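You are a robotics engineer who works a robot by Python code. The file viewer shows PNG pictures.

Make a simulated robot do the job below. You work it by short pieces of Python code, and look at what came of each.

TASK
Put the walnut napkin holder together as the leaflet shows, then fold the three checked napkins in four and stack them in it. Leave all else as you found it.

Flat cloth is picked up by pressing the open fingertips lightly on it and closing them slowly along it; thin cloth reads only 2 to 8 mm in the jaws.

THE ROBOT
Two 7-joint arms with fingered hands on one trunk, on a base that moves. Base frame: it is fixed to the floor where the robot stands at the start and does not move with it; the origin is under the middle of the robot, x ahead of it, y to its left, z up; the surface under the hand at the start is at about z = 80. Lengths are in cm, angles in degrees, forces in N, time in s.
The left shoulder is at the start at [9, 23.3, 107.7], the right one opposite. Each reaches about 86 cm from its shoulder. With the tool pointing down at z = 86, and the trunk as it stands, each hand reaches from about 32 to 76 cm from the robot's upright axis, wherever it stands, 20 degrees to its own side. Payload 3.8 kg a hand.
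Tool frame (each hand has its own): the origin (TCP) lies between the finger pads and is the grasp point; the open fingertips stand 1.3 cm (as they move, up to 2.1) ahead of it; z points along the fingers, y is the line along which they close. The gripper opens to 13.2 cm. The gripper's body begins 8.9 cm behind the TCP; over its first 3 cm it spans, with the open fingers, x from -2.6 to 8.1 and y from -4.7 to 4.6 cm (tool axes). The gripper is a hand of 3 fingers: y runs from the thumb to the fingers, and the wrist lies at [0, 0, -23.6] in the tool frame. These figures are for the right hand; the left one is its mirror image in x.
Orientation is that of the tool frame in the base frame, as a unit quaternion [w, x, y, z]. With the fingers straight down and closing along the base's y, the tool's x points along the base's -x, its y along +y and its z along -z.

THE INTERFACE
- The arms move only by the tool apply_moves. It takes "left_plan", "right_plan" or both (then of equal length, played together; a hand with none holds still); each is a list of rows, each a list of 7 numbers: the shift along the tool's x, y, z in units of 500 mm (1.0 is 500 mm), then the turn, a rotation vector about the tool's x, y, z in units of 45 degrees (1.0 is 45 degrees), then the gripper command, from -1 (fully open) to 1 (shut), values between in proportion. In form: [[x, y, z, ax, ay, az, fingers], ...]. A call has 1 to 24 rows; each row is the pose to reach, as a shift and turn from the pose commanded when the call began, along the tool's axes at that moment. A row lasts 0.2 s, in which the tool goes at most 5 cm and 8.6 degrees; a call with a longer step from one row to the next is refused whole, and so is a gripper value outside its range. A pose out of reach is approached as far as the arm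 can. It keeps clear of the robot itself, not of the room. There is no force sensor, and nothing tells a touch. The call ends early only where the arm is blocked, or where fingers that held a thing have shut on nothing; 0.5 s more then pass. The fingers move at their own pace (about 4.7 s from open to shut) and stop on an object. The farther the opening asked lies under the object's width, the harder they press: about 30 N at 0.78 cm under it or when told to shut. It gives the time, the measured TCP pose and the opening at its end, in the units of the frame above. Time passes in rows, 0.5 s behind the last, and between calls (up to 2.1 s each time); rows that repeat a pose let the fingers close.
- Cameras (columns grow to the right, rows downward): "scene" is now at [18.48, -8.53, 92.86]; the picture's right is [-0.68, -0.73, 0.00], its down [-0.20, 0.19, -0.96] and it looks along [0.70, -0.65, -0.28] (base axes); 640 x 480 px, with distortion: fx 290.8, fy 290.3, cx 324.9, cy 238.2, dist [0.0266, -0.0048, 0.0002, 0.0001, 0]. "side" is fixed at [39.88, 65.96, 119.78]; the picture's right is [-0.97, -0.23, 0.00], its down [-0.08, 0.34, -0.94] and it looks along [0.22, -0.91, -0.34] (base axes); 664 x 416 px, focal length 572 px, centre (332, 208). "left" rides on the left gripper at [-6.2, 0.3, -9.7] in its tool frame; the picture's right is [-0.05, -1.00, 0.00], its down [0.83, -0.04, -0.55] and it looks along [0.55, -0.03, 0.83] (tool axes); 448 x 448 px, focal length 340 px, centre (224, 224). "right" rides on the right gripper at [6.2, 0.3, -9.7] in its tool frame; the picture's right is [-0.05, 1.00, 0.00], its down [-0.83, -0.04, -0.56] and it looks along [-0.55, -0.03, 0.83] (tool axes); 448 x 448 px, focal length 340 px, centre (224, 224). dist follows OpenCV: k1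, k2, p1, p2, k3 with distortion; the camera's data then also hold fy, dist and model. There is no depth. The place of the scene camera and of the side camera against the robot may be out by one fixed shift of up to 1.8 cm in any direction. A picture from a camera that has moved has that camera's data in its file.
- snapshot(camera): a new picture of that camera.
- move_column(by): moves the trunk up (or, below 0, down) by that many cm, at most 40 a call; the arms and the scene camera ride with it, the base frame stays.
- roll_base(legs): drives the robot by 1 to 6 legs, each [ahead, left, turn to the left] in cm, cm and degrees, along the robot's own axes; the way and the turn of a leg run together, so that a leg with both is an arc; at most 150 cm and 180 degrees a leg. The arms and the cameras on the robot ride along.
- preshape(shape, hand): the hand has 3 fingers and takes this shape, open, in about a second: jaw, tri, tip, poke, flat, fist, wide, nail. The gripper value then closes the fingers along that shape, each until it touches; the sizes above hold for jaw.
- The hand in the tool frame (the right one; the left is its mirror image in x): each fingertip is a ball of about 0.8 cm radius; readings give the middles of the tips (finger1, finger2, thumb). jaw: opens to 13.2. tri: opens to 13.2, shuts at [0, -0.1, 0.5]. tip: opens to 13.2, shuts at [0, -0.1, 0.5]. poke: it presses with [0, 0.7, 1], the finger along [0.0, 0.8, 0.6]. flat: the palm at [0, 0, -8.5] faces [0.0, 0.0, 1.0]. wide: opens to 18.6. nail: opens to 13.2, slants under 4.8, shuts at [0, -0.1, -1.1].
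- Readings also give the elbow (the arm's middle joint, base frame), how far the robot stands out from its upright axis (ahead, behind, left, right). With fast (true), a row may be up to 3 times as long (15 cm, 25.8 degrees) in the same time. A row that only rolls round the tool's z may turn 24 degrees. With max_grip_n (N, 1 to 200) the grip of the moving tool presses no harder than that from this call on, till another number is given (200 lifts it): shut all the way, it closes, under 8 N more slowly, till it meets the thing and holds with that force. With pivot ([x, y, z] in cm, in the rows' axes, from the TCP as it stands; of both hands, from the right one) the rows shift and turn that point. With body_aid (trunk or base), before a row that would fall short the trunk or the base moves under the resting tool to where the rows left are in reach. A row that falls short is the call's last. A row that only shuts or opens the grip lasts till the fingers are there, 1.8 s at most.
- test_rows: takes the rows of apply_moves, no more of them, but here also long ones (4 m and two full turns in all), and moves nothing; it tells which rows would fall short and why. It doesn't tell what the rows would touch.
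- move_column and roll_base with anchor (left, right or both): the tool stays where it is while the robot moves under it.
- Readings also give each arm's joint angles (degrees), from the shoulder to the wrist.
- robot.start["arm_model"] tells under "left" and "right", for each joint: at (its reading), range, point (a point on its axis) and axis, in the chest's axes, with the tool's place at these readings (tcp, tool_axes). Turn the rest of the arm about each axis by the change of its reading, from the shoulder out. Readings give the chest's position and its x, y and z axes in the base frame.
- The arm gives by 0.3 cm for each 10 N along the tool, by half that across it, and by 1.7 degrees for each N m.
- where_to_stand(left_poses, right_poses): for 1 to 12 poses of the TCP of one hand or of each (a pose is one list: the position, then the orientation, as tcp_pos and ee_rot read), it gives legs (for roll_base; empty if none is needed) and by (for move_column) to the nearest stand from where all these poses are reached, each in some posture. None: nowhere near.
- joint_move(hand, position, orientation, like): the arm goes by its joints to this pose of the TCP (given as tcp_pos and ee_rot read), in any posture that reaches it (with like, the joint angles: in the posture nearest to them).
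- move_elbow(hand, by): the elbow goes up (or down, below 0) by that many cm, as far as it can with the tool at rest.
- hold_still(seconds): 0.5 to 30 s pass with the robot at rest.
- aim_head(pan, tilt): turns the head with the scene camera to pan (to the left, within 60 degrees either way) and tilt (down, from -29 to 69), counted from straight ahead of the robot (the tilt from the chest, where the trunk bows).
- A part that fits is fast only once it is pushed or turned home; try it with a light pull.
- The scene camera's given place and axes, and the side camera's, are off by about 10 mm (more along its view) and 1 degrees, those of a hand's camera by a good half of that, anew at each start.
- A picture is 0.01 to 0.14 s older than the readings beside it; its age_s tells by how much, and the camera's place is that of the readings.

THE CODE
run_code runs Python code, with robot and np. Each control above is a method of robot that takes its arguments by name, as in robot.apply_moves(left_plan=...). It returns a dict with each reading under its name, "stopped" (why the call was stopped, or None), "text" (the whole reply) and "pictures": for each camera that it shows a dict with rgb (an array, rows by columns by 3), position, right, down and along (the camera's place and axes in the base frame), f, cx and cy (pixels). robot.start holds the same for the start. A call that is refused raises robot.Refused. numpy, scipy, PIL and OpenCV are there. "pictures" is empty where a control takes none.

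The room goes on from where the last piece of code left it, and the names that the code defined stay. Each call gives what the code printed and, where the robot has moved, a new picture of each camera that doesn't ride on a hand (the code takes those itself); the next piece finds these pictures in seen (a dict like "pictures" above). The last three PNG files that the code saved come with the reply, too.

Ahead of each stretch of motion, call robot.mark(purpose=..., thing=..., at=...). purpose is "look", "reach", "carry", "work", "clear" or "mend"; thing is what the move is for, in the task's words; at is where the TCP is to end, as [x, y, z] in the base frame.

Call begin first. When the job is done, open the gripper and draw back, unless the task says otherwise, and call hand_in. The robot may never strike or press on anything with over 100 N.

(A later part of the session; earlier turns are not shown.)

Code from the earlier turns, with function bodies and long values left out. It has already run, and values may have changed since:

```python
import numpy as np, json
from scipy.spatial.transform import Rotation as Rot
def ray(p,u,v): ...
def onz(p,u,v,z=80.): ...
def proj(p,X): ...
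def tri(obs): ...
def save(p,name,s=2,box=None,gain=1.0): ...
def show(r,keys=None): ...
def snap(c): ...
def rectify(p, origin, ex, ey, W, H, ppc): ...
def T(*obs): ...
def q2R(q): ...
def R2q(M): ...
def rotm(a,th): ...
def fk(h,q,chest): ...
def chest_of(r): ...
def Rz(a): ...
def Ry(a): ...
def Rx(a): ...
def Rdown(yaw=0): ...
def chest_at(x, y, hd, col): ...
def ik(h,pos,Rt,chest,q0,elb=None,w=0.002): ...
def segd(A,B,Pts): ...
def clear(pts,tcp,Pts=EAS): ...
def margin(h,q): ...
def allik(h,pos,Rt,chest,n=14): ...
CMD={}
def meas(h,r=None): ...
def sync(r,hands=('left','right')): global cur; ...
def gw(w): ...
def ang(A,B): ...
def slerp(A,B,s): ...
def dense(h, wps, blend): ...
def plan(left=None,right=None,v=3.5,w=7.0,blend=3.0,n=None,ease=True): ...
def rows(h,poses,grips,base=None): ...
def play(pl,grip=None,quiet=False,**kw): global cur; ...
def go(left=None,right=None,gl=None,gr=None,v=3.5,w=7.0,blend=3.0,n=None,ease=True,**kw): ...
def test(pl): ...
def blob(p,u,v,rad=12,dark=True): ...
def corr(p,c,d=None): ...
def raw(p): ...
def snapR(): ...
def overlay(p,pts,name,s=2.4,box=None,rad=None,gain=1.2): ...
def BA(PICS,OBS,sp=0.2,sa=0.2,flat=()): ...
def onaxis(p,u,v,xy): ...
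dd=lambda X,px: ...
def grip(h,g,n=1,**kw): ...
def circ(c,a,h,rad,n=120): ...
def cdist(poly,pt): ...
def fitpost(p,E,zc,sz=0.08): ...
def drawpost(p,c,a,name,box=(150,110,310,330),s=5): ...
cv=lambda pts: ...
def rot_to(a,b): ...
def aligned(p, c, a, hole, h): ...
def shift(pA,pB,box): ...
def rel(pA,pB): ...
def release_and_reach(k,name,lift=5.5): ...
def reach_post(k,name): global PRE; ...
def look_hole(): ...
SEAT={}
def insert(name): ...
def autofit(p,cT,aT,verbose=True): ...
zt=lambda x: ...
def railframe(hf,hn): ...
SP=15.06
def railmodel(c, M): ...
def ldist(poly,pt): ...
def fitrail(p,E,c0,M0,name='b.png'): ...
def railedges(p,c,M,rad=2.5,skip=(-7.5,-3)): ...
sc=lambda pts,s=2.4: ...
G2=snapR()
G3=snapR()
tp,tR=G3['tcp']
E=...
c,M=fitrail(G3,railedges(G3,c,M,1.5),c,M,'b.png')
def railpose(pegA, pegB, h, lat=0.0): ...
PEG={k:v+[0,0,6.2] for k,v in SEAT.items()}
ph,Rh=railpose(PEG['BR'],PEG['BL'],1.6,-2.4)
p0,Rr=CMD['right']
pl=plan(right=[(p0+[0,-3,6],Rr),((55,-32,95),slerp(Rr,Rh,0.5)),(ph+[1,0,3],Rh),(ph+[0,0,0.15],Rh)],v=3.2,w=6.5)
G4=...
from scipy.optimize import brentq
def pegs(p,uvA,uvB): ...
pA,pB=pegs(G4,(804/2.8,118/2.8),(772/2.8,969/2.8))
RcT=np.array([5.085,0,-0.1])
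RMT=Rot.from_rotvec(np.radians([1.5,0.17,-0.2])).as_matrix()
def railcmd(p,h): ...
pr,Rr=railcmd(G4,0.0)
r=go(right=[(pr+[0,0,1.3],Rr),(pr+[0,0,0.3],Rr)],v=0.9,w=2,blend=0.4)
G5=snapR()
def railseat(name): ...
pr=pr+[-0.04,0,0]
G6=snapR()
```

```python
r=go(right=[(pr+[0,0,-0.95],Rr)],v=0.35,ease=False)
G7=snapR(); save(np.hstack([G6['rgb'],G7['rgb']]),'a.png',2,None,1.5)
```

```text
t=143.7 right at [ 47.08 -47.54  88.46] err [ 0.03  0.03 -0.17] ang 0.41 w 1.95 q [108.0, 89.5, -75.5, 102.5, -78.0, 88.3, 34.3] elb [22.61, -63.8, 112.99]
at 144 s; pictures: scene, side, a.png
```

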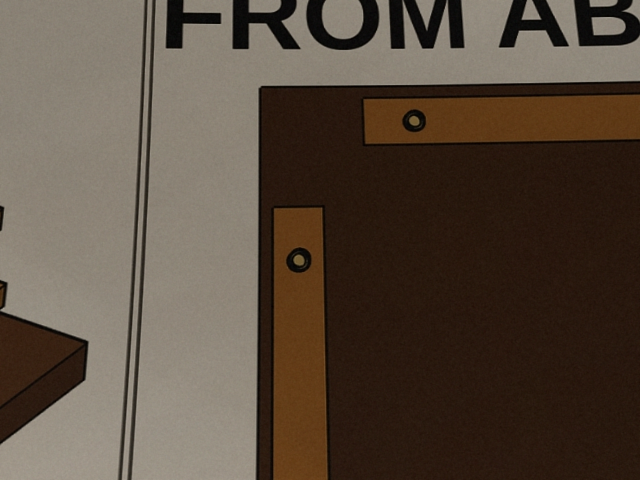

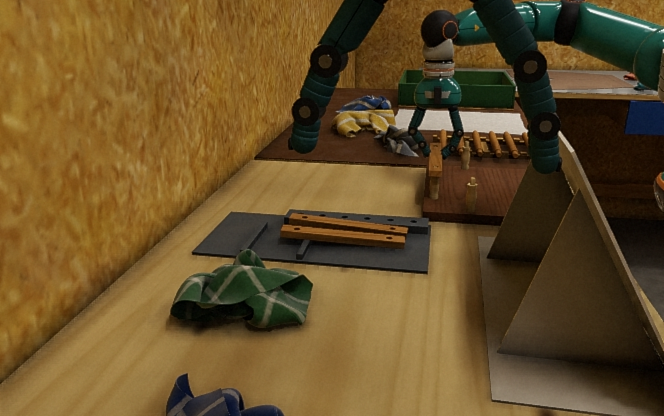

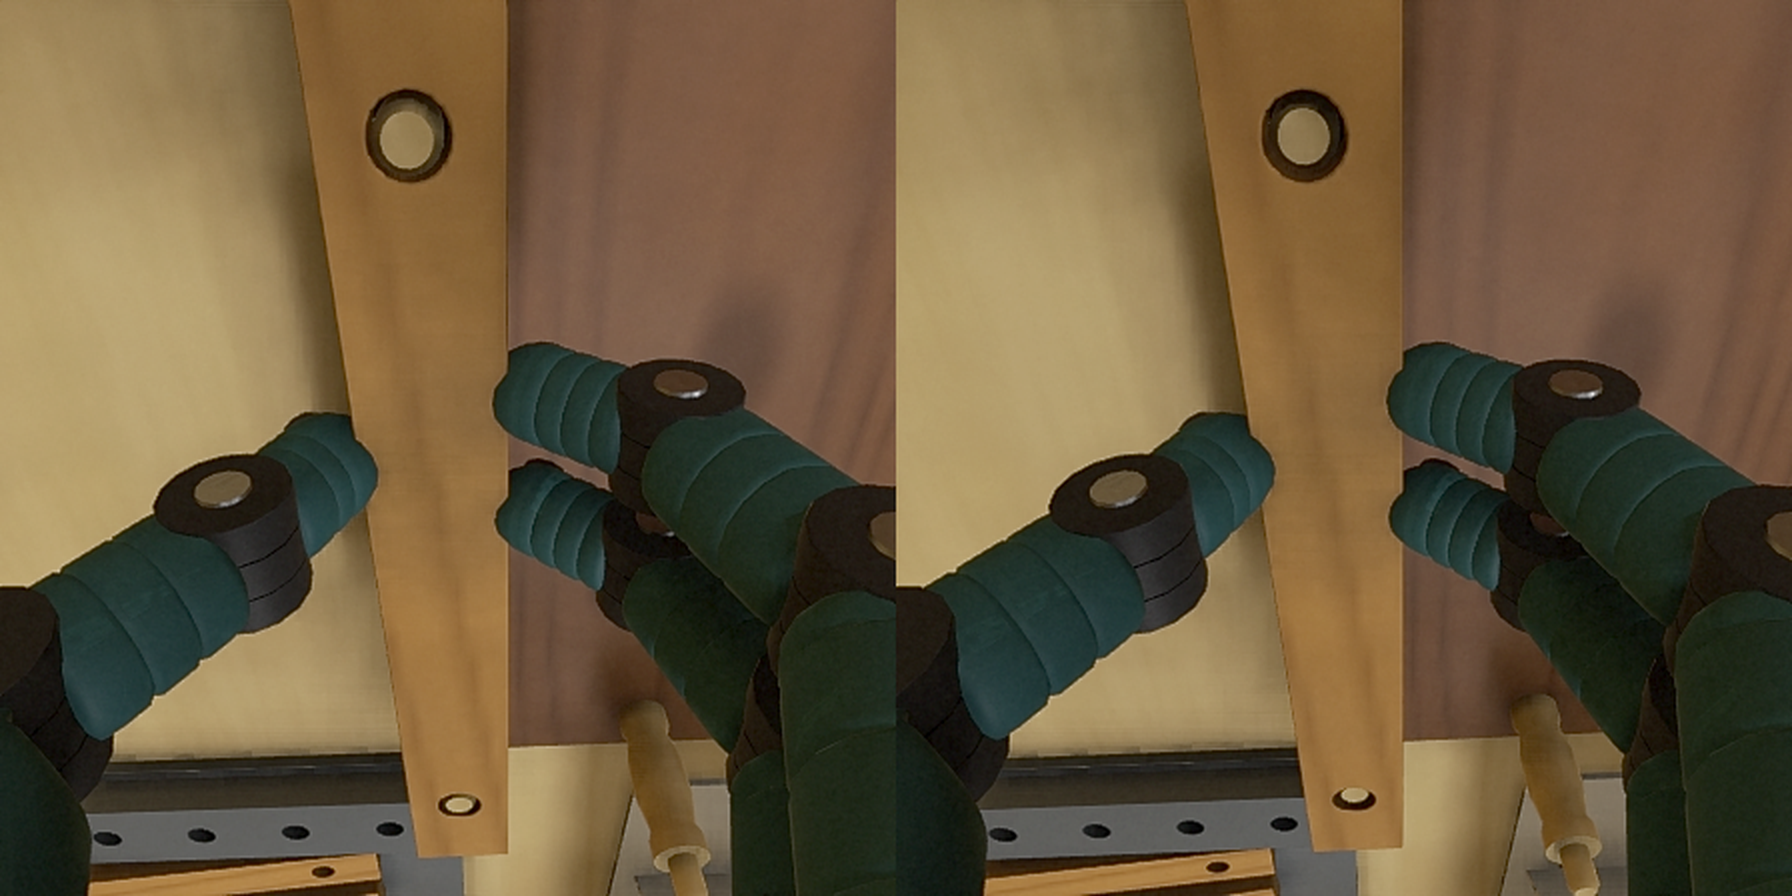

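```python
def rail_release(name):
    p0,Rr_=CMD['right']
    robot.mark(purpose='clear',thing=name,at=(p0+[0,0,5]).tolist())
    pm=meas('right')[0]+[-0.04,0,0.08]
    pl={'right':[(pm,Rr_)]*2}; play(pl,{'right':[1.0,gw(3.3)]},quiet=True)
    go(right=[(pm+[0,0,4.5],Rr_)],v=1.6,ease=False,quiet=True)
    return snapR()
r=go(right=[(pr+[0,0,-2.1],Rr)],v=0.4,ease=False)
G8=rail_release('the back rail'); save(G8,'a.png',2,None,1.3)
hf=np.array([66.7,-14.5,83.3]); hn_=np.array([51.75,-16.65,82.3]); RR=railframe(hf,hn_); g2=hf-5.1*RR[:,0]
robot.mark(purpose='reach',thing='the right side rail',at=g2.tolist())
p0,R_=CMD['right']
pl=plan(right=[(p0+[3,4,1.5],slerp(R_,RR,0.15)),(g2+[-1,-3,9],RR),(g2+[0,0,5.8],RR)],v=3.2,w=7)
r=test(pl)
if 'every row' in r['text']:
    r=play(pl); G1=snapR(); save(G1,'b.png',2.4,None,1.3)
```

```text
t=144.7 right at [ 47.1  -47.53  88.19] err [0.05 0.04 0.71] ang 0.51 w 1.98 q [107.3, 89.4, -75.3, 102.5, -78.5, 87.6, 34.3] elb [22.6, -63.91, 112.89]
every row is in reach
right fingertips at the last pose, as now bent (base frame): [[63.2, -17.5, 88.2], [60.9, -17.8, 88.1], [61.3, -12.6, 88.3]]
t=150.9 right at [ 61.74 -15.23  88.62] err [ 0.08 -0.01 -0.14] ang 0.26 w 3.4 q [120.8, 30.4, -75.4, 52.2, -88.4, 90.3, -49.8] elb [38.2, -35.78, 110.2]
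at 151 s; pictures: scene, side, a.png, b.png
```

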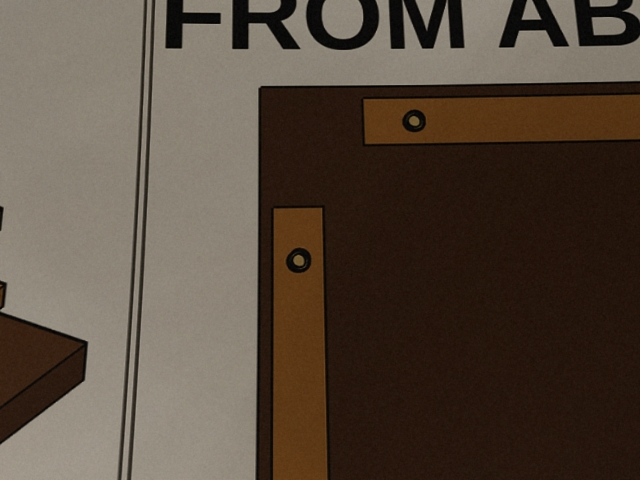

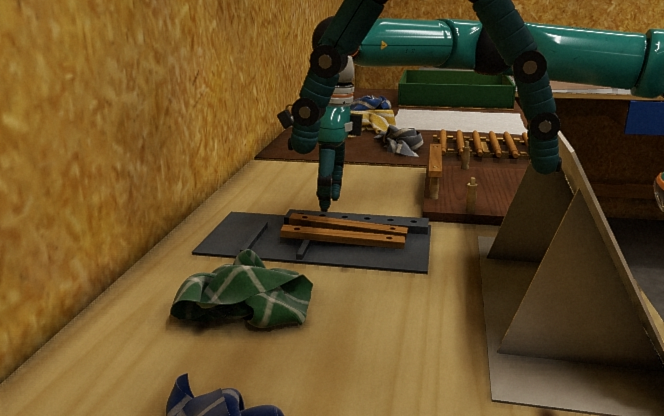

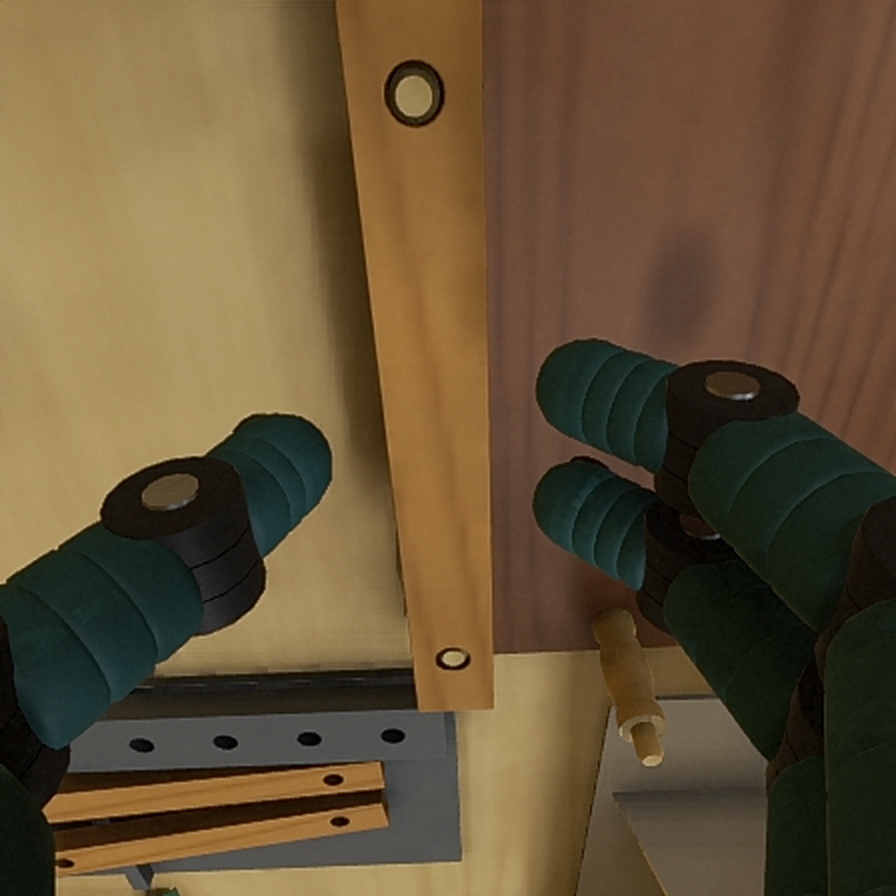

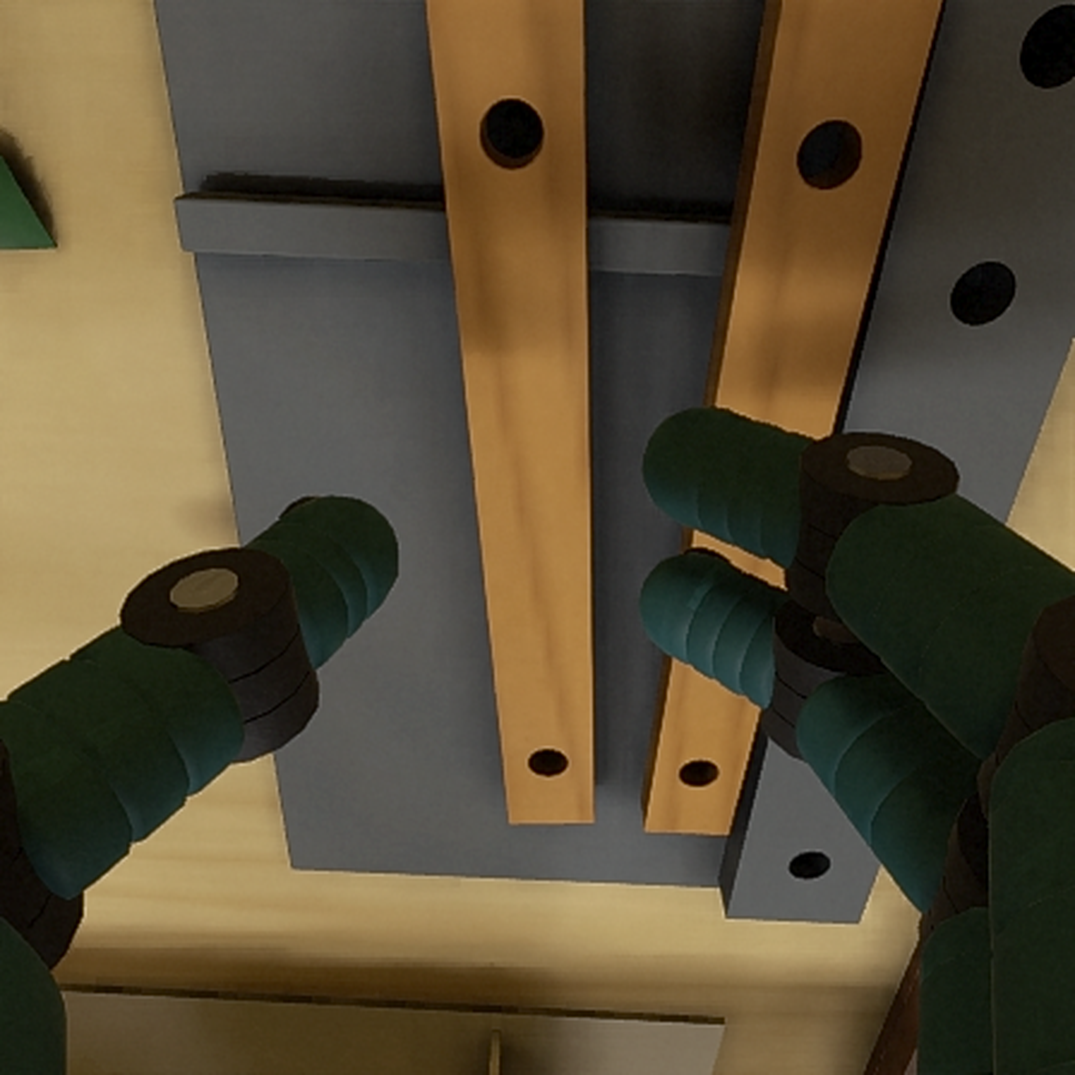

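```python
E=dict(c1=sc([(512,133)]),c2=sc([(547,762)]),eL=sc([(427,0),(510,823)]),eR=sc([(584,0),(593,822)]),end=sc([(515,824),(590,823)]))
c,M=fitrail(G1,E,hf,RR,None); c,M=fitrail(G1,railedges(G1,c,M,1.5),c,M,None)
E1=dict(c1=sc([(829,154)]),c2=sc([(698,772)]),eL=sc([(782,0),(646,830)]),eR=sc([(938,0),(728,833)]),end=sc([(650,831),(724,834)]))
c1,M1=fitrail(G1,E1,np.array([66.8,-19.7,83.2]),railframe(np.array([66.8,-19.7,83.2]),np.array([51.7,-20.6,82.2])),None)
print('rack edge',onz(G1,946/2.4,0,82.2),onz(G1,728/2.4,917/2.4,82.2),'rack holes',onz(G1,983/2.4,293/2.4,82.2),onz(G1,809/2.4,864/2.4,82.2))
def railgrab(name,dest,open_w=3.15,dy=-0.05):
    global G2,G3,RcT,RMT
    tp,tR=G1['tcp']; p0,Rr_=CMD['right']
    pm=c+M@np.array([-5.1,dy,0.13]); tgt=pm+(p0-tp); Rg=Rr_@tR.T@M@Rot.from_rotvec(np.array([-1,0,0])*Rot.from_matrix(tR.T@M).as_rotvec()).as_matrix()
    robot.mark(purpose='reach',thing=name,at=tgt.tolist())
    pl=plan(right=[(tgt+[0,0,2.5],Rg),(tgt,Rg)],v=1.6,blend=1); N=len(pl['right']); pl['right']+=[pl['right'][-1]]
    r=play(pl,{'right':[gw(open_w)]*N+[1.0]})
    if not 1.7<r['right_gripper_width']<2.7: print('odd grip'); return False
    robot.mark(purpose='carry',thing=name,at=list(map(float,dest)))
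    go(right=[(tgt+[0,0,3.5],Rg)],v=1.3,ease=False,quiet=True)
    G3=snapR(); return measure_rail(G3)
def measure_rail(p,name='b.png'):
    global RcT,RMT
    tp,tR=p['tcp']; c_,M_=tp+tR@np.array([5.1,0,-0.12]),tR@Rot.from_rotvec(np.radians([1.5,0.1,-0.2])).as_matrix()
    for rad in (7,4,1.5): c_,M_=fitrail(p,railedges(p,c_,M_,rad),c_,M_,name if rad<2 else None)
    RcT=tR.T@(c_-tp); RMT=tR.T@M_; return True
def railhover(a,b,via,lat):
    global G4
    ph,Rh=railpose(PEG[a],PEG[b],1.5,lat); p0,Rr_=CMD['right']
    pl=plan(right=[(p0+[0,-2,5.5],Rr_)]+[(np.array(v,float),Rh) for v in via]+[(ph+[0,0,2.5],Rh),(ph+[0,0,0.15],Rh)],v=3.2,w=6.5)
    r=test(pl)
    if 'every row' in r['text']:
        play(pl); G4=snapR(); G4['cmd']=CMD['right']; overlay(G4,[PEG[a],PEG[b]],'a.png',2.8,None,0.32,1.4)
if railgrab('the right side rail',[36,-58.8,88.3]):
    railhover('Rf','Rn',[(55,-33,94.5),(40,-52,94.5)],-2.4)
```

```text
rail h1 [ 66.69 -14.5   83.27] h2 [ 51.81 -16.66  82.33] in tool [ 4.61 -0.01  5.69] rot in tool [-0.76 -0.47 -0.04] rms 0.22
rail h1 [ 66.67 -14.5   83.42] h2 [ 51.81 -16.69  82.36] in tool [ 4.61 -0.01  5.54] rot in tool [-0.89  0.02 -0.13] rms 0.35
rail h1 [ 66.9  -19.79  83.13] h2 [ 51.89 -20.72  82.31] in tool [4.06 5.26 5.78] rot in tool [ 0.5  -0.84  4.72] rms 0.31
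rack edge [ 69.3  -21.37  82.2 ] [ 45.93 -22.84  82.2 ] rack holes [ 64.8  -23.69  82.2 ] [ 48.55 -24.65  82.2 ]
t=153.6 right at [ 61.61 -15.2   82.99] err [ 0.05 -0.01 -0.08] ang 0.29 w 1.95 q [116.0, 29.7, -77.0, 53.7, -90.6, 85.3, -48.7] elb [38.4, -36.19, 107.29]
rail h1 [ 66.68 -14.43  87.02] h2 [ 51.83 -16.7   85.94] in tool [ 5.18  0.   -0.14] rot in tool [ 1.07  0.09 -0.43] rms 0.58
rail h1 [ 66.68 -14.43  87.01] h2 [ 51.83 -16.7   85.94] in tool [ 5.18  0.   -0.13] rot in tool [ 0.59  0.03 -0.43] rms 0.63
rail h1 [ 66.68 -14.43  87.01] h2 [ 51.83 -16.7   85.94] in tool [ 5.18  0.   -0.13] rot in tool [ 0.53  0.03 -0.43] rms 0.59
every row is in reach
right fingertips at the last pose, as now bent (base frame): [[37.1, -58.2, 90.5], [34.7, -58.3, 90.5], [35.7, -54.7, 90.7]]
t=159.0 right at [ 35.78 -56.41  91.03] err [-0.04  0.01 -0.13] ang 0.26 w 1.95 q [100.5, 117.0, -70.9, 119.1, -72.8, 84.6, -65.8] elb [8.17, -67.5, 116.69]
at 159 s; pictures: scene, side, b.png, a.png
```

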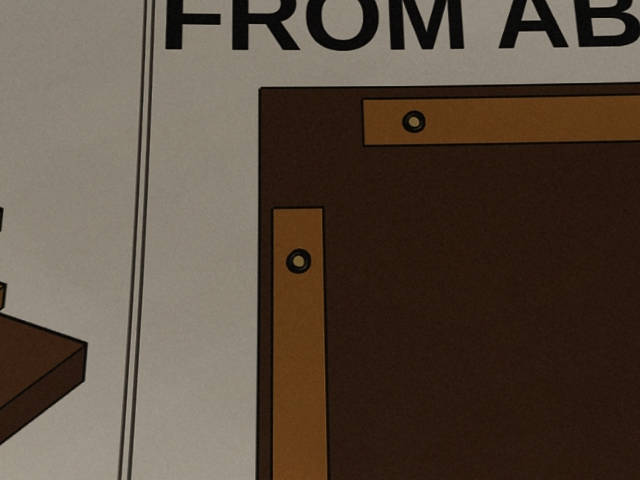

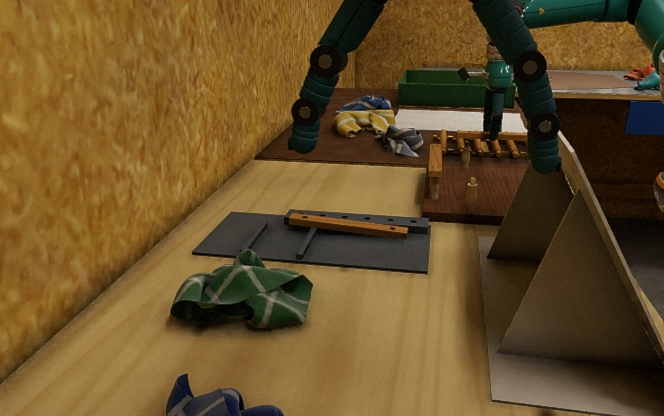

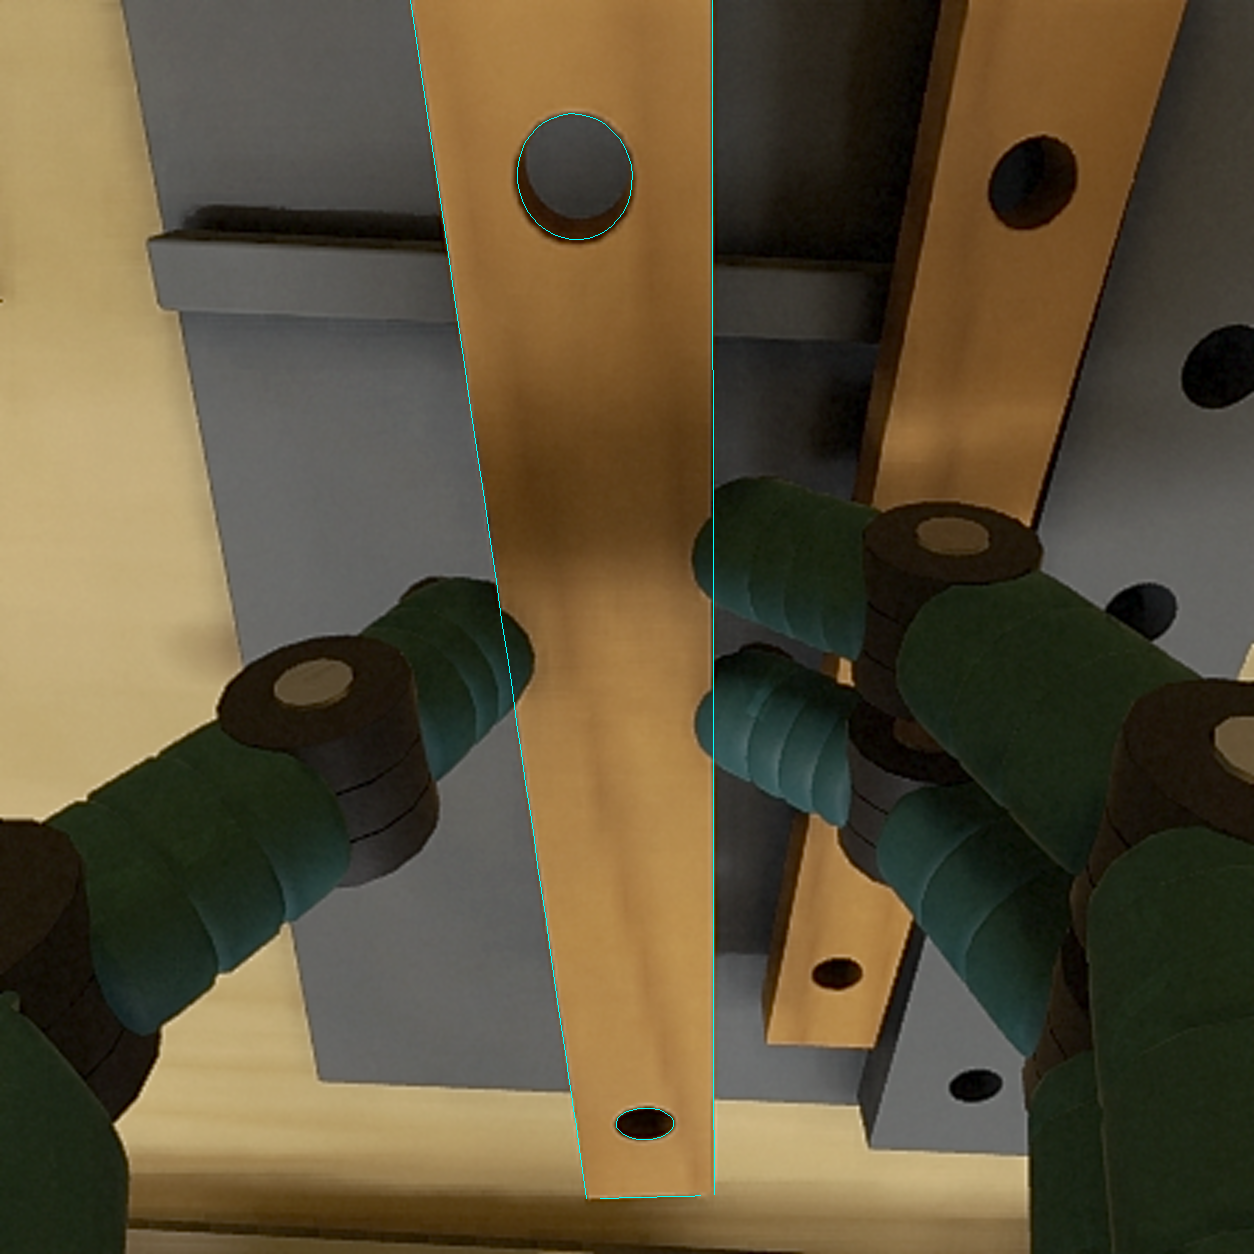

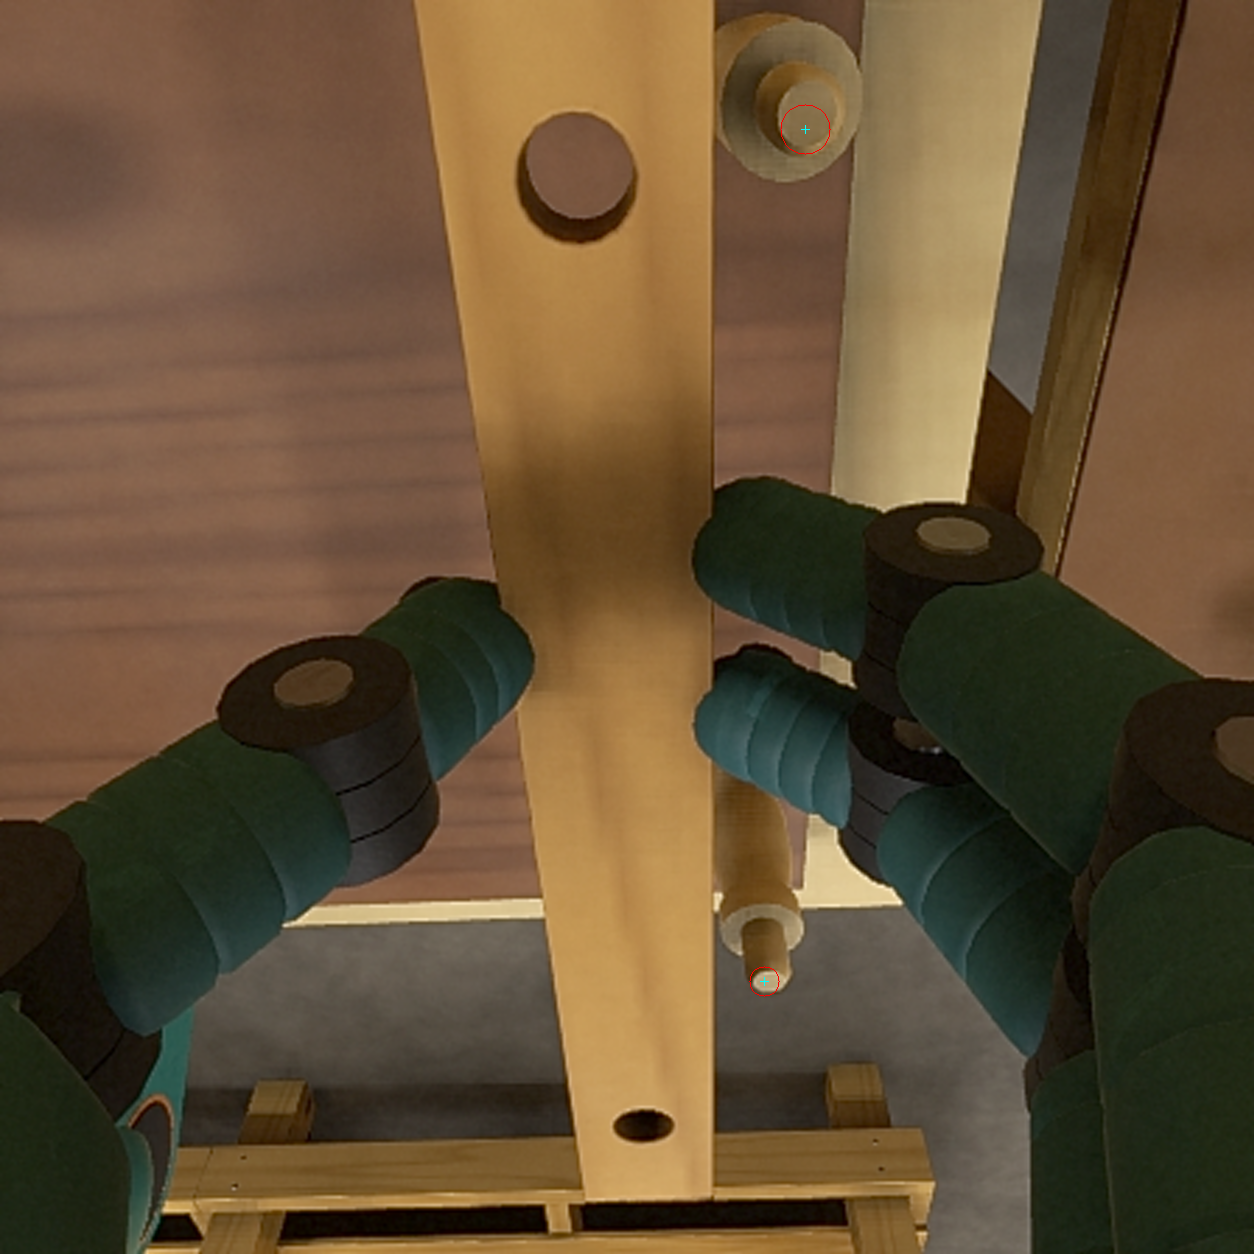

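```python
measure_rail(G4,None); RcT=RcT+[0,0,0.04]
pA,pB=pegs(G4,(808/2.8,114/2.8),(767/2.8,981/2.8))
pr,Rr=railcmd(G4,0.0); pr=pr+[-0.02,0,0]; print(pr)
r=go(right=[(pr+[0,0,1.3],Rr),(pr+[0,0,0.3],Rr)],v=0.9,w=2,blend=0.4)
G5=snapR()
ok=railseat('the right side rail')
G6=snapR(); save(np.hstack([G5['rgb'],G6['rgb']]),'a.png',2,None,1.5)
```

```text
rail h1 [ 40.96 -56.11  91.12] h2 [ 25.93 -57.1   91.24] in tool [ 5.19  0.01 -0.11] rot in tool [-0.37 -0.29 -0.33] rms 0.71
rail h1 [ 40.96 -56.11  91.12] h2 [ 25.94 -57.1   91.23] in tool [ 5.19  0.01 -0.1 ] rot in tool [-0.31 -0.3  -0.33] rms 0.78
rail h1 [ 40.96 -56.11  91.13] h2 [ 25.94 -57.1   91.23] in tool [ 5.19  0.02 -0.11] rot in tool [-0.35 -0.28 -0.33] rms 0.58
pegs [ 41.25 -58.53  88.47] [ 26.23 -59.54  88.47]
[ 36.09 -58.84  89.71]
t=160.5 right at [ 36.13 -58.88  89.88] err [ 0.04 -0.04 -0.13] ang 0.17 w 1.95 q [98.4, 118.3, -72.8, 115.9, -73.0, 81.6, -71.3] elb [7.49, -67.5, 116.9]
t=161.6 right at [ 36.15 -58.9   88.96] err [ 0.06 -0.06 -0.1 ] ang 0.17 w 1.95 q [97.5, 118.1, -73.5, 116.2, -73.7, 79.9, -71.2] elb [7.7, -67.51, 116.79]
t=162.8 right at [ 36.19 -58.87  88.19] err [ 0.1  -0.03  0.48] ang 0.39 w 2.02 q [96.5, 117.9, -74.0, 116.5, -74.5, 78.3, -71.0] elb [7.81, -67.51, 116.8]
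at 163 s; pictures: scene, side, a.png
```

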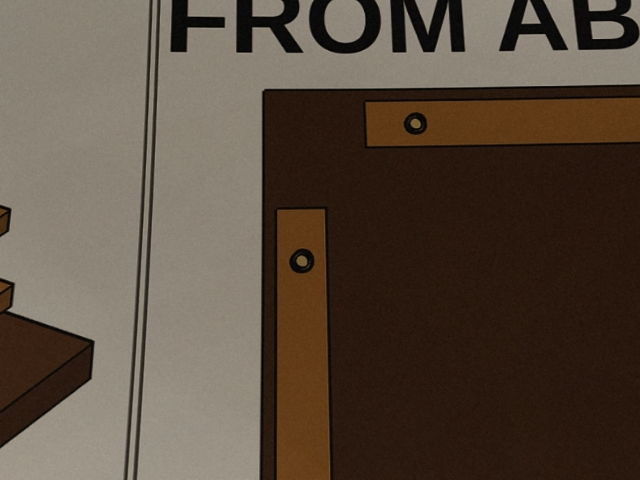

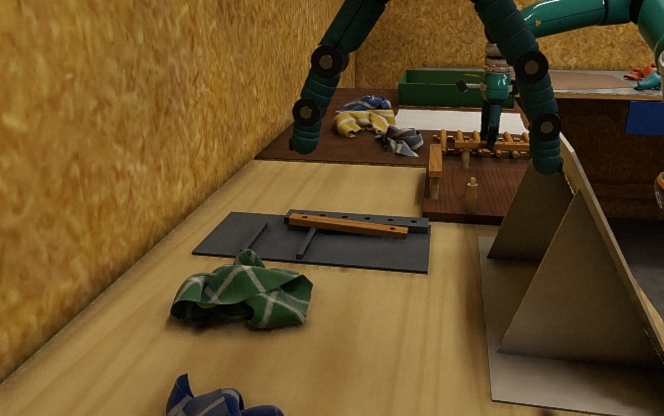

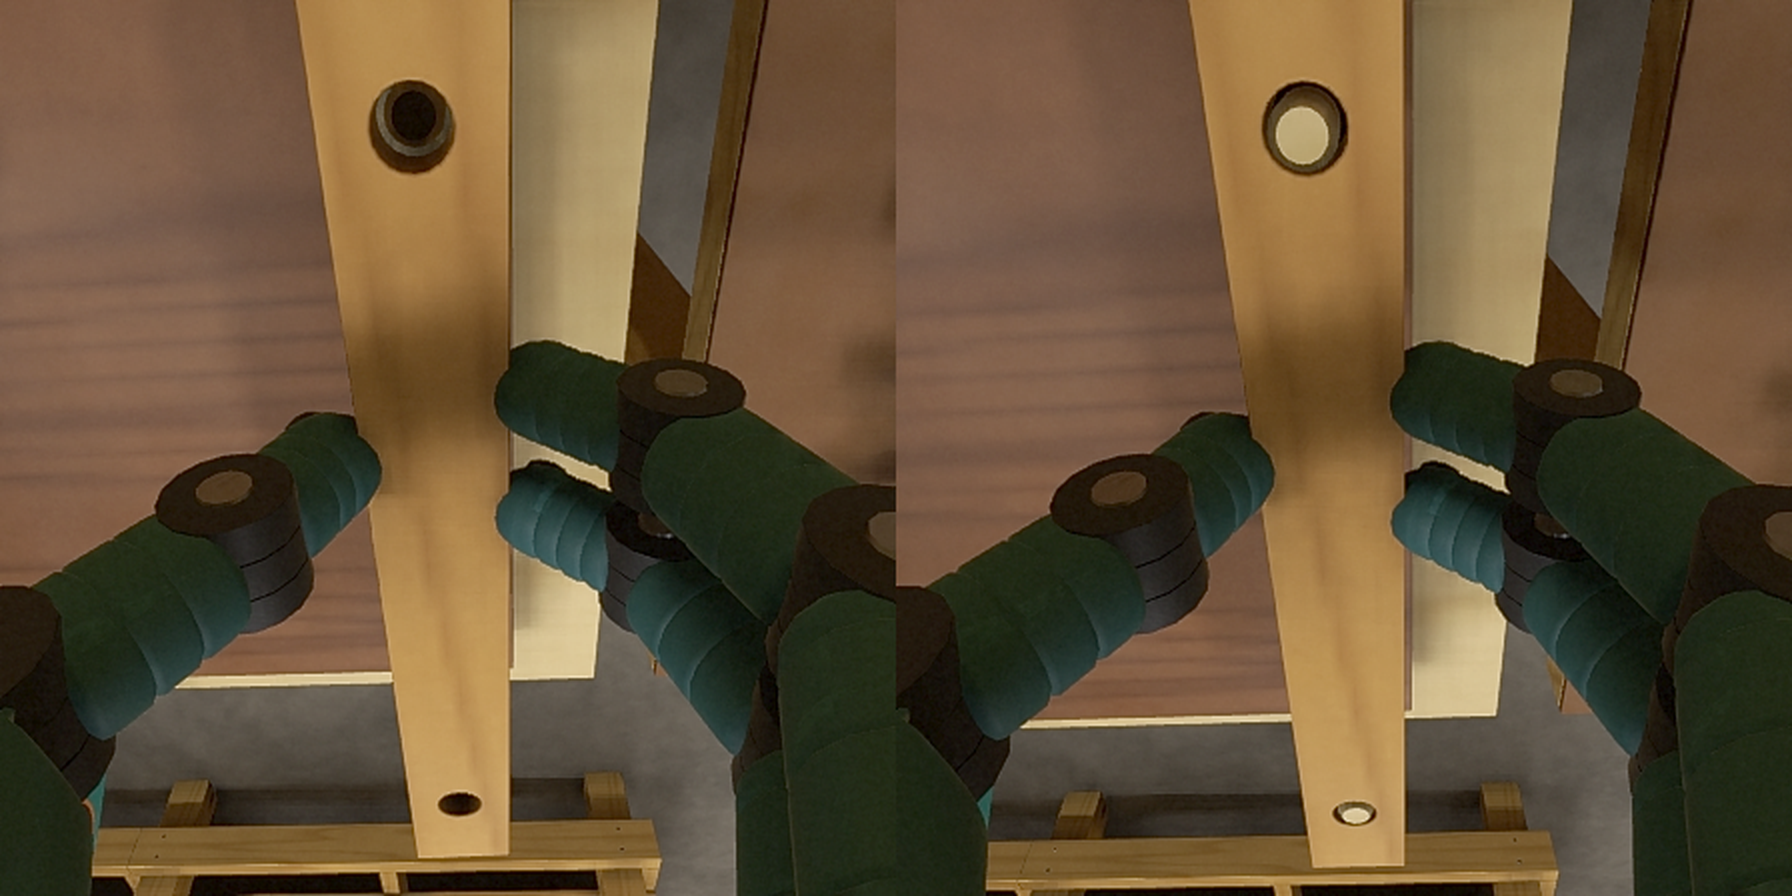

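```python
G8=rail_release('the right side rail'); save(G8,'a.png',2,None,1.3)
hf=np.array([66.88,-19.78,83.25]); hn_=np.array([51.88,-20.72,82.3]); RR=railframe(hf,hn_); g1=hf-5.1*RR[:,0]
robot.mark(purpose='reach',thing='the left side rail',at=g1.tolist())
p0,R_=CMD['right']
pl=plan(right=[(p0+[4,6,1.5],slerp(R_,RR,0.15)),(g1+[-3,-4,10],RR),(g1+[0,0,5],RR)],v=3.4,w=7)
r=play(pl); G1=snapR()
c,M=hf,RR
for rad in (7,4,1.5): c,M=fitrail(G1,railedges(G1,c,M,rad),c,M,'b.png' if rad<2 else None)
```

```text
t=168.8 right at [ 61.76 -20.11  87.81] err [-0.04 -0.01 -0.12] ang 0.28 w 3.35 q [118.0, 37.7, -74.4, 58.9, -89.1, 90.5, -46.0] elb [38.11, -40.21, 109.6]
rail h1 [ 66.89 -19.75  83.47] h2 [ 51.9  -20.71  82.37] in tool [ 4.86 -0.03  4.65] rot in tool [-1.03  0.63 -0.22] rms 1.33
rail h1 [ 66.89 -19.75  83.45] h2 [ 51.9  -20.71  82.36] in tool [ 4.86 -0.03  4.67] rot in tool [-1.17  0.59 -0.21] rms 0.33
rail h1 [ 66.89 -19.75  83.48] h2 [ 51.9  -20.71  82.37] in tool [ 4.87 -0.03  4.65] rot in tool [-1.52  0.67 -0.21] rms 0.34
at 169 s; pictures: scene, side, a.png, b.png
```

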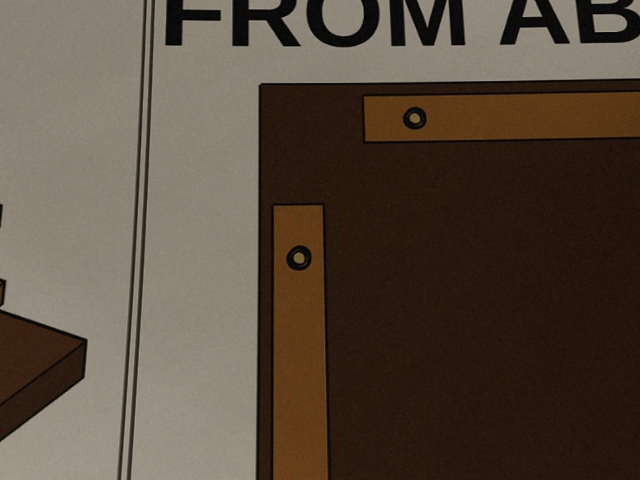

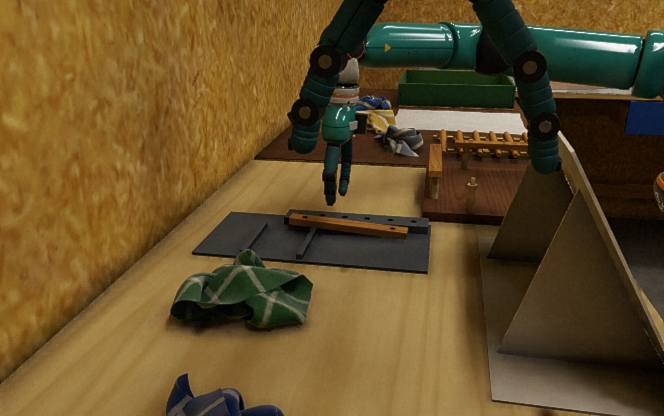

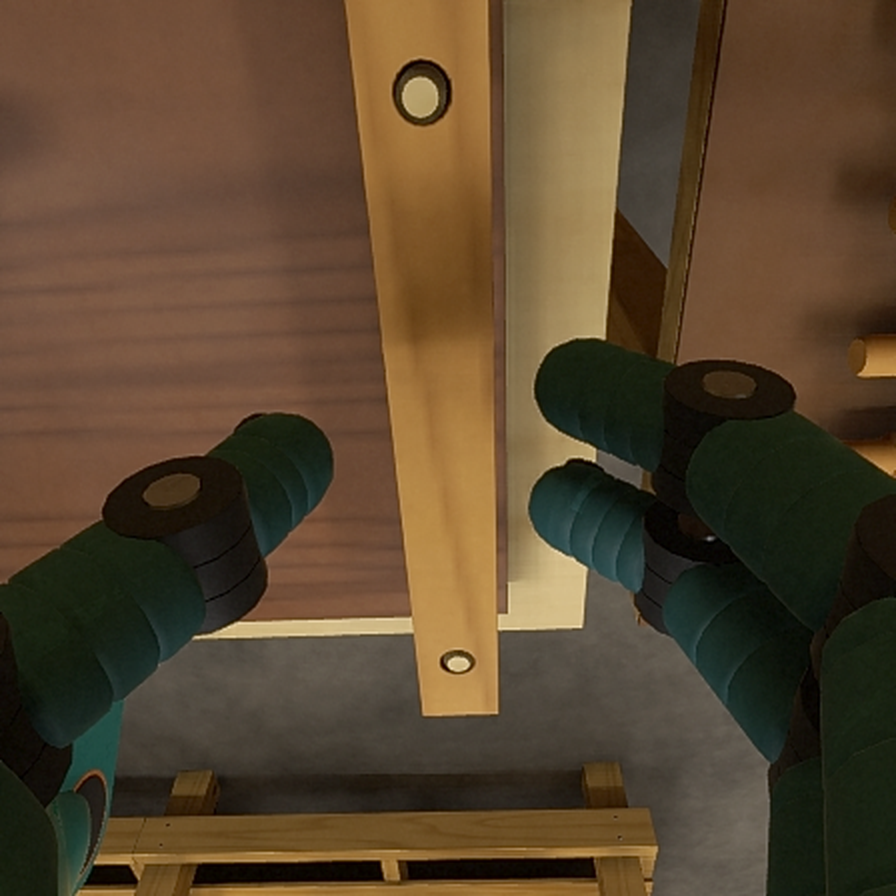

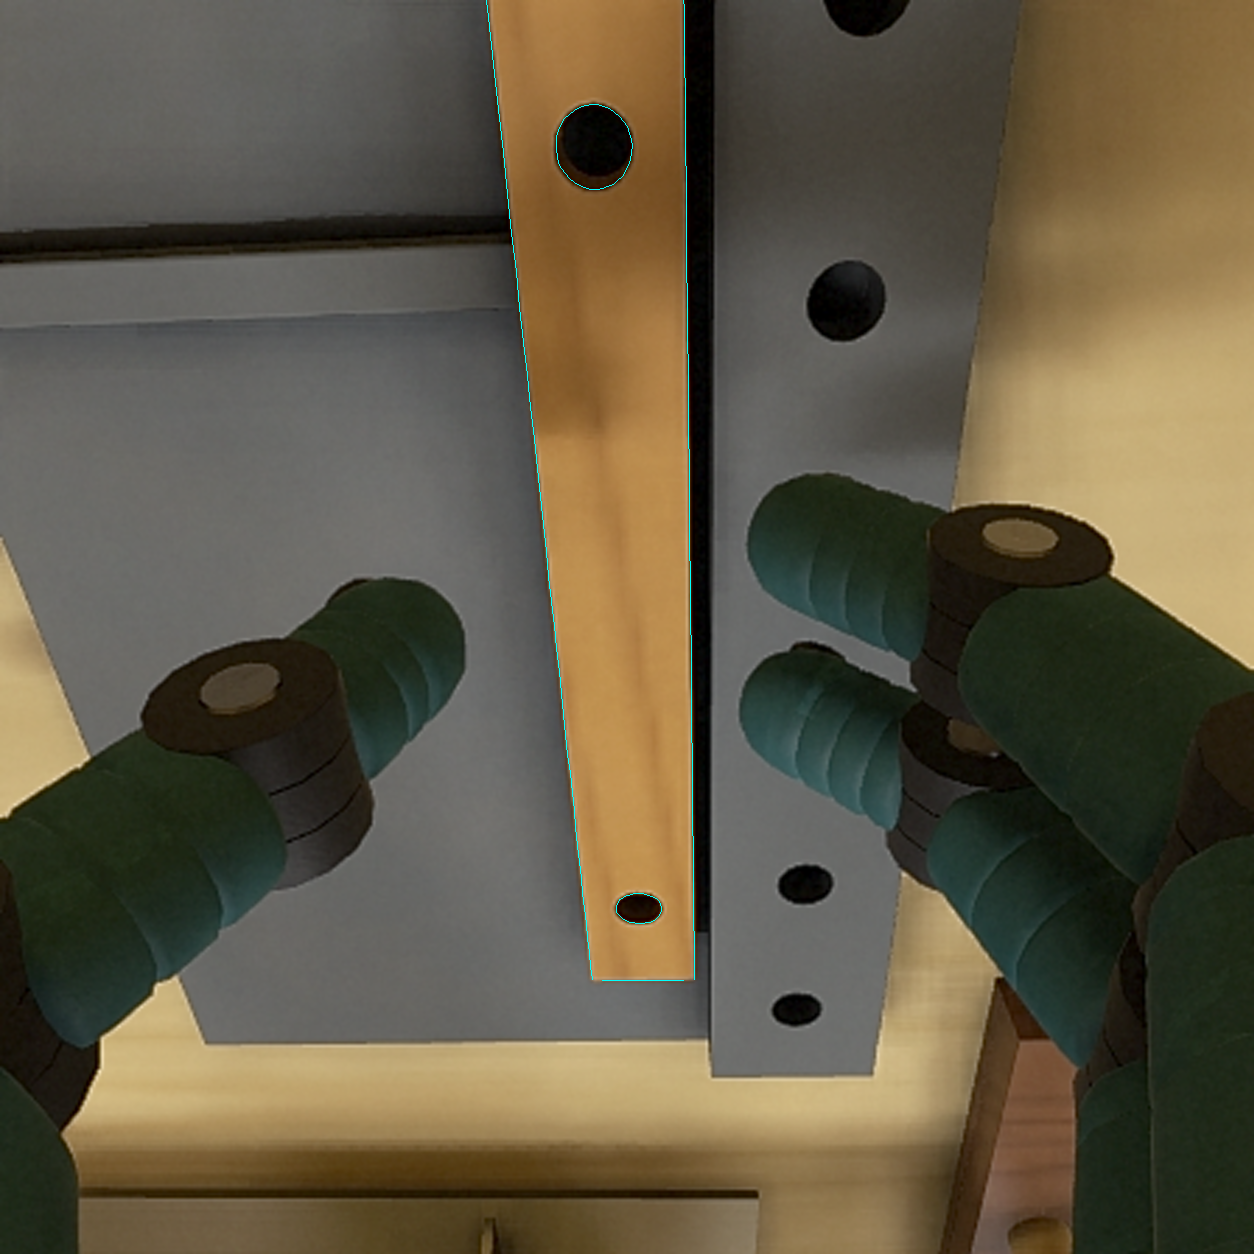

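```python
u5=(846/2.8,301/2.8); b1=blob(G1,796/2.8,1009/2.8,11)
zr=brentq(lambda z:np.linalg.norm(onz(G1,*u5,z)-onz(G1,b1[0],b1[1],z))-16.08,81,84); print('rack top',zr)
tp,tR=G1['tcp']; p0,Rr_=CMD['right']; off=p0-tp
g=c+M@np.array([-5.2,0,0.15]); print('grasp',g)
hi=np.array([g[0],g[1],zr+1.5])+off; side=-M[:,1]*np.array([1,1,0])
robot.mark(purpose='work',thing='the left side rail',at=(g+side*1.9).tolist())
r=go(right=[(hi,Rr_)],v=1.4,gr=gw(3.1))
r=go(right=[(hi+side*1.9,Rr_),(g+off+side*1.9,Rr_)],v=0.5,blend=0.2,ease=False)
G2=snapR(); save(G2,'a.png',2,None,1.3)
```

```text
rack top 82.42202532645909
grasp [ 61.73 -20.09  82.94]
t=170.1 right at [ 61.76 -20.05  83.93] err [-0.01  0.02 -0.11] ang 0.24 w 3.02 q [114.6, 37.0, -75.4, 59.6, -90.8, 87.0, -45.5] elb [38.19, -40.28, 107.59]
t=171.6 right at [ 61.68 -18.23  83.65] err [ 0.03 -0.05  0.59] ang 0.25 w 3.15 q [115.1, 34.0, -75.7, 57.3, -91.3, 86.8, -44.7] elb [38.3, -38.6, 107.39]
at 172 s; pictures: scene, side, a.png
```

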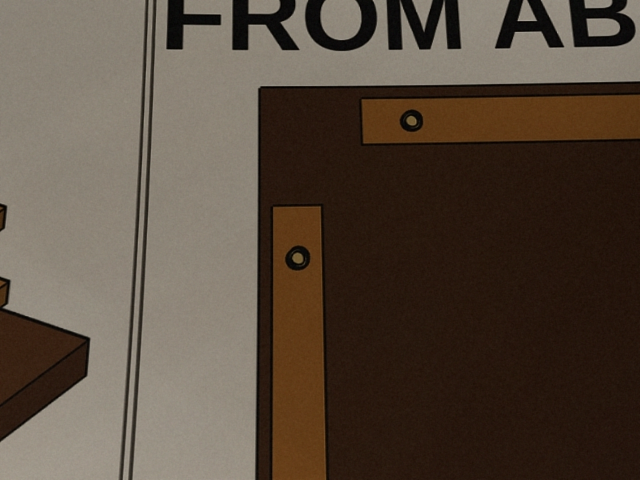

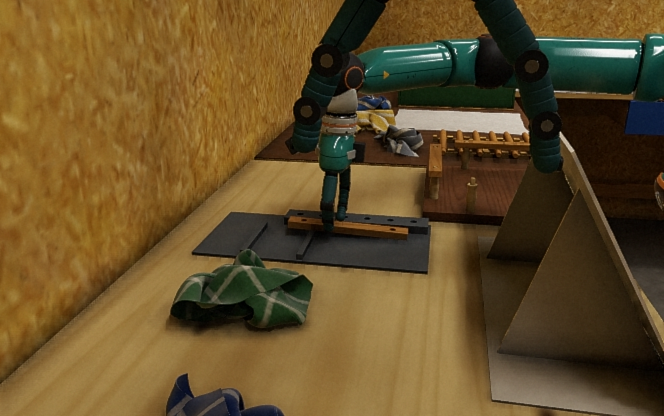

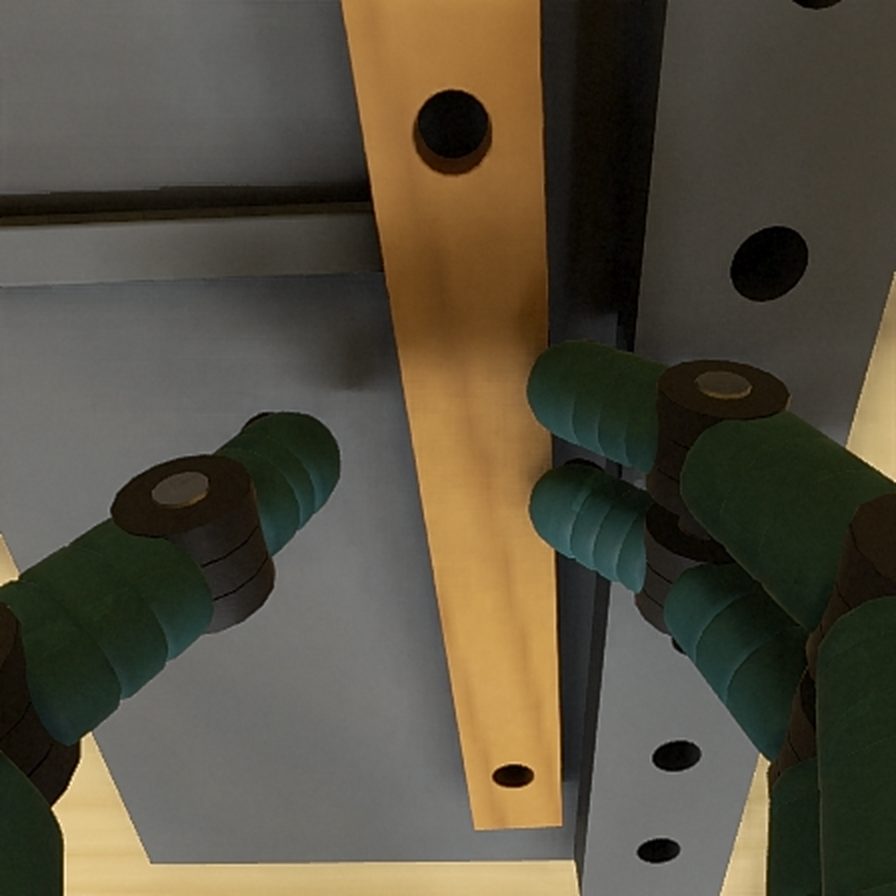

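```python
robot.mark(purpose='mend',thing='the left side rail',at=(g+side*1.6).tolist())
r=go(right=[(hi+side*1.85+[0,0,-0.1],Rr_),(hi+side*1.55+[0,0,-0.15],Rr_),(g+off+side*1.55,Rr_)],v=0.45,blend=0.1,ease=False)
if meas('right')[0][2]-CMD['right'][0][2]<0.1:
    tgt=g+off+side*1.35
    r=play({'right':[(tgt,Rr_)]*2},{'right':[gw(2.8),1.0]})
    robot.mark(purpose='carry',thing='the left side rail',at=[34.5,-32.4,88.3])
    go(right=[(tgt+[0,0.3,3.5],Rr_)],v=1.2,ease=False)
    G3=snapR(); measure_rail(G3)
else: save(snapR(),'a.png',2,None,1.3)
```

```text
t=172.9 right at [ 61.66 -18.49  82.95] err [-0.01  0.04 -0.11] ang 0.28 w 3.0 q [114.4, 34.5, -75.8, 58.0, -91.3, 86.2, -44.8] elb [38.31, -39.01, 107.1]
t=174.4 right at [ 61.67 -18.71  82.92] err [-0.02  0.02 -0.14] ang 0.28 w 2.2 q [114.3, 34.8, -75.7, 58.3, -91.3, 86.2, -44.8] elb [38.31, -39.21, 107.11]
t=175.4 right at [ 61.66 -18.43  86.47] err [-0.03 -0.   -0.09] ang 0.28 w 2.17 q [117.3, 35.2, -74.7, 57.7, -90.0, 89.3, -45.0] elb [38.31, -38.91, 108.9]
rail h1 [ 66.66 -17.94  87.03] h2 [ 51.73 -19.56  85.98] in tool [ 5.05 -0.19 -0.24] rot in tool [-0.64  0.35 -2.74] rms 3.93
rail h1 [ 66.65 -17.9   87.04] h2 [ 51.74 -19.65  85.96] in tool [ 5.04 -0.23 -0.25] rot in tool [ 1.06  0.39 -3.26] rms 0.58
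rail h1 [ 66.65 -17.9   87.02] h2 [ 51.73 -19.66  85.95] in tool [ 5.04 -0.23 -0.23] rot in tool [ 1.48  0.34 -3.28] rms 0.6
at 175 s; pictures: scene, side, b.png
```

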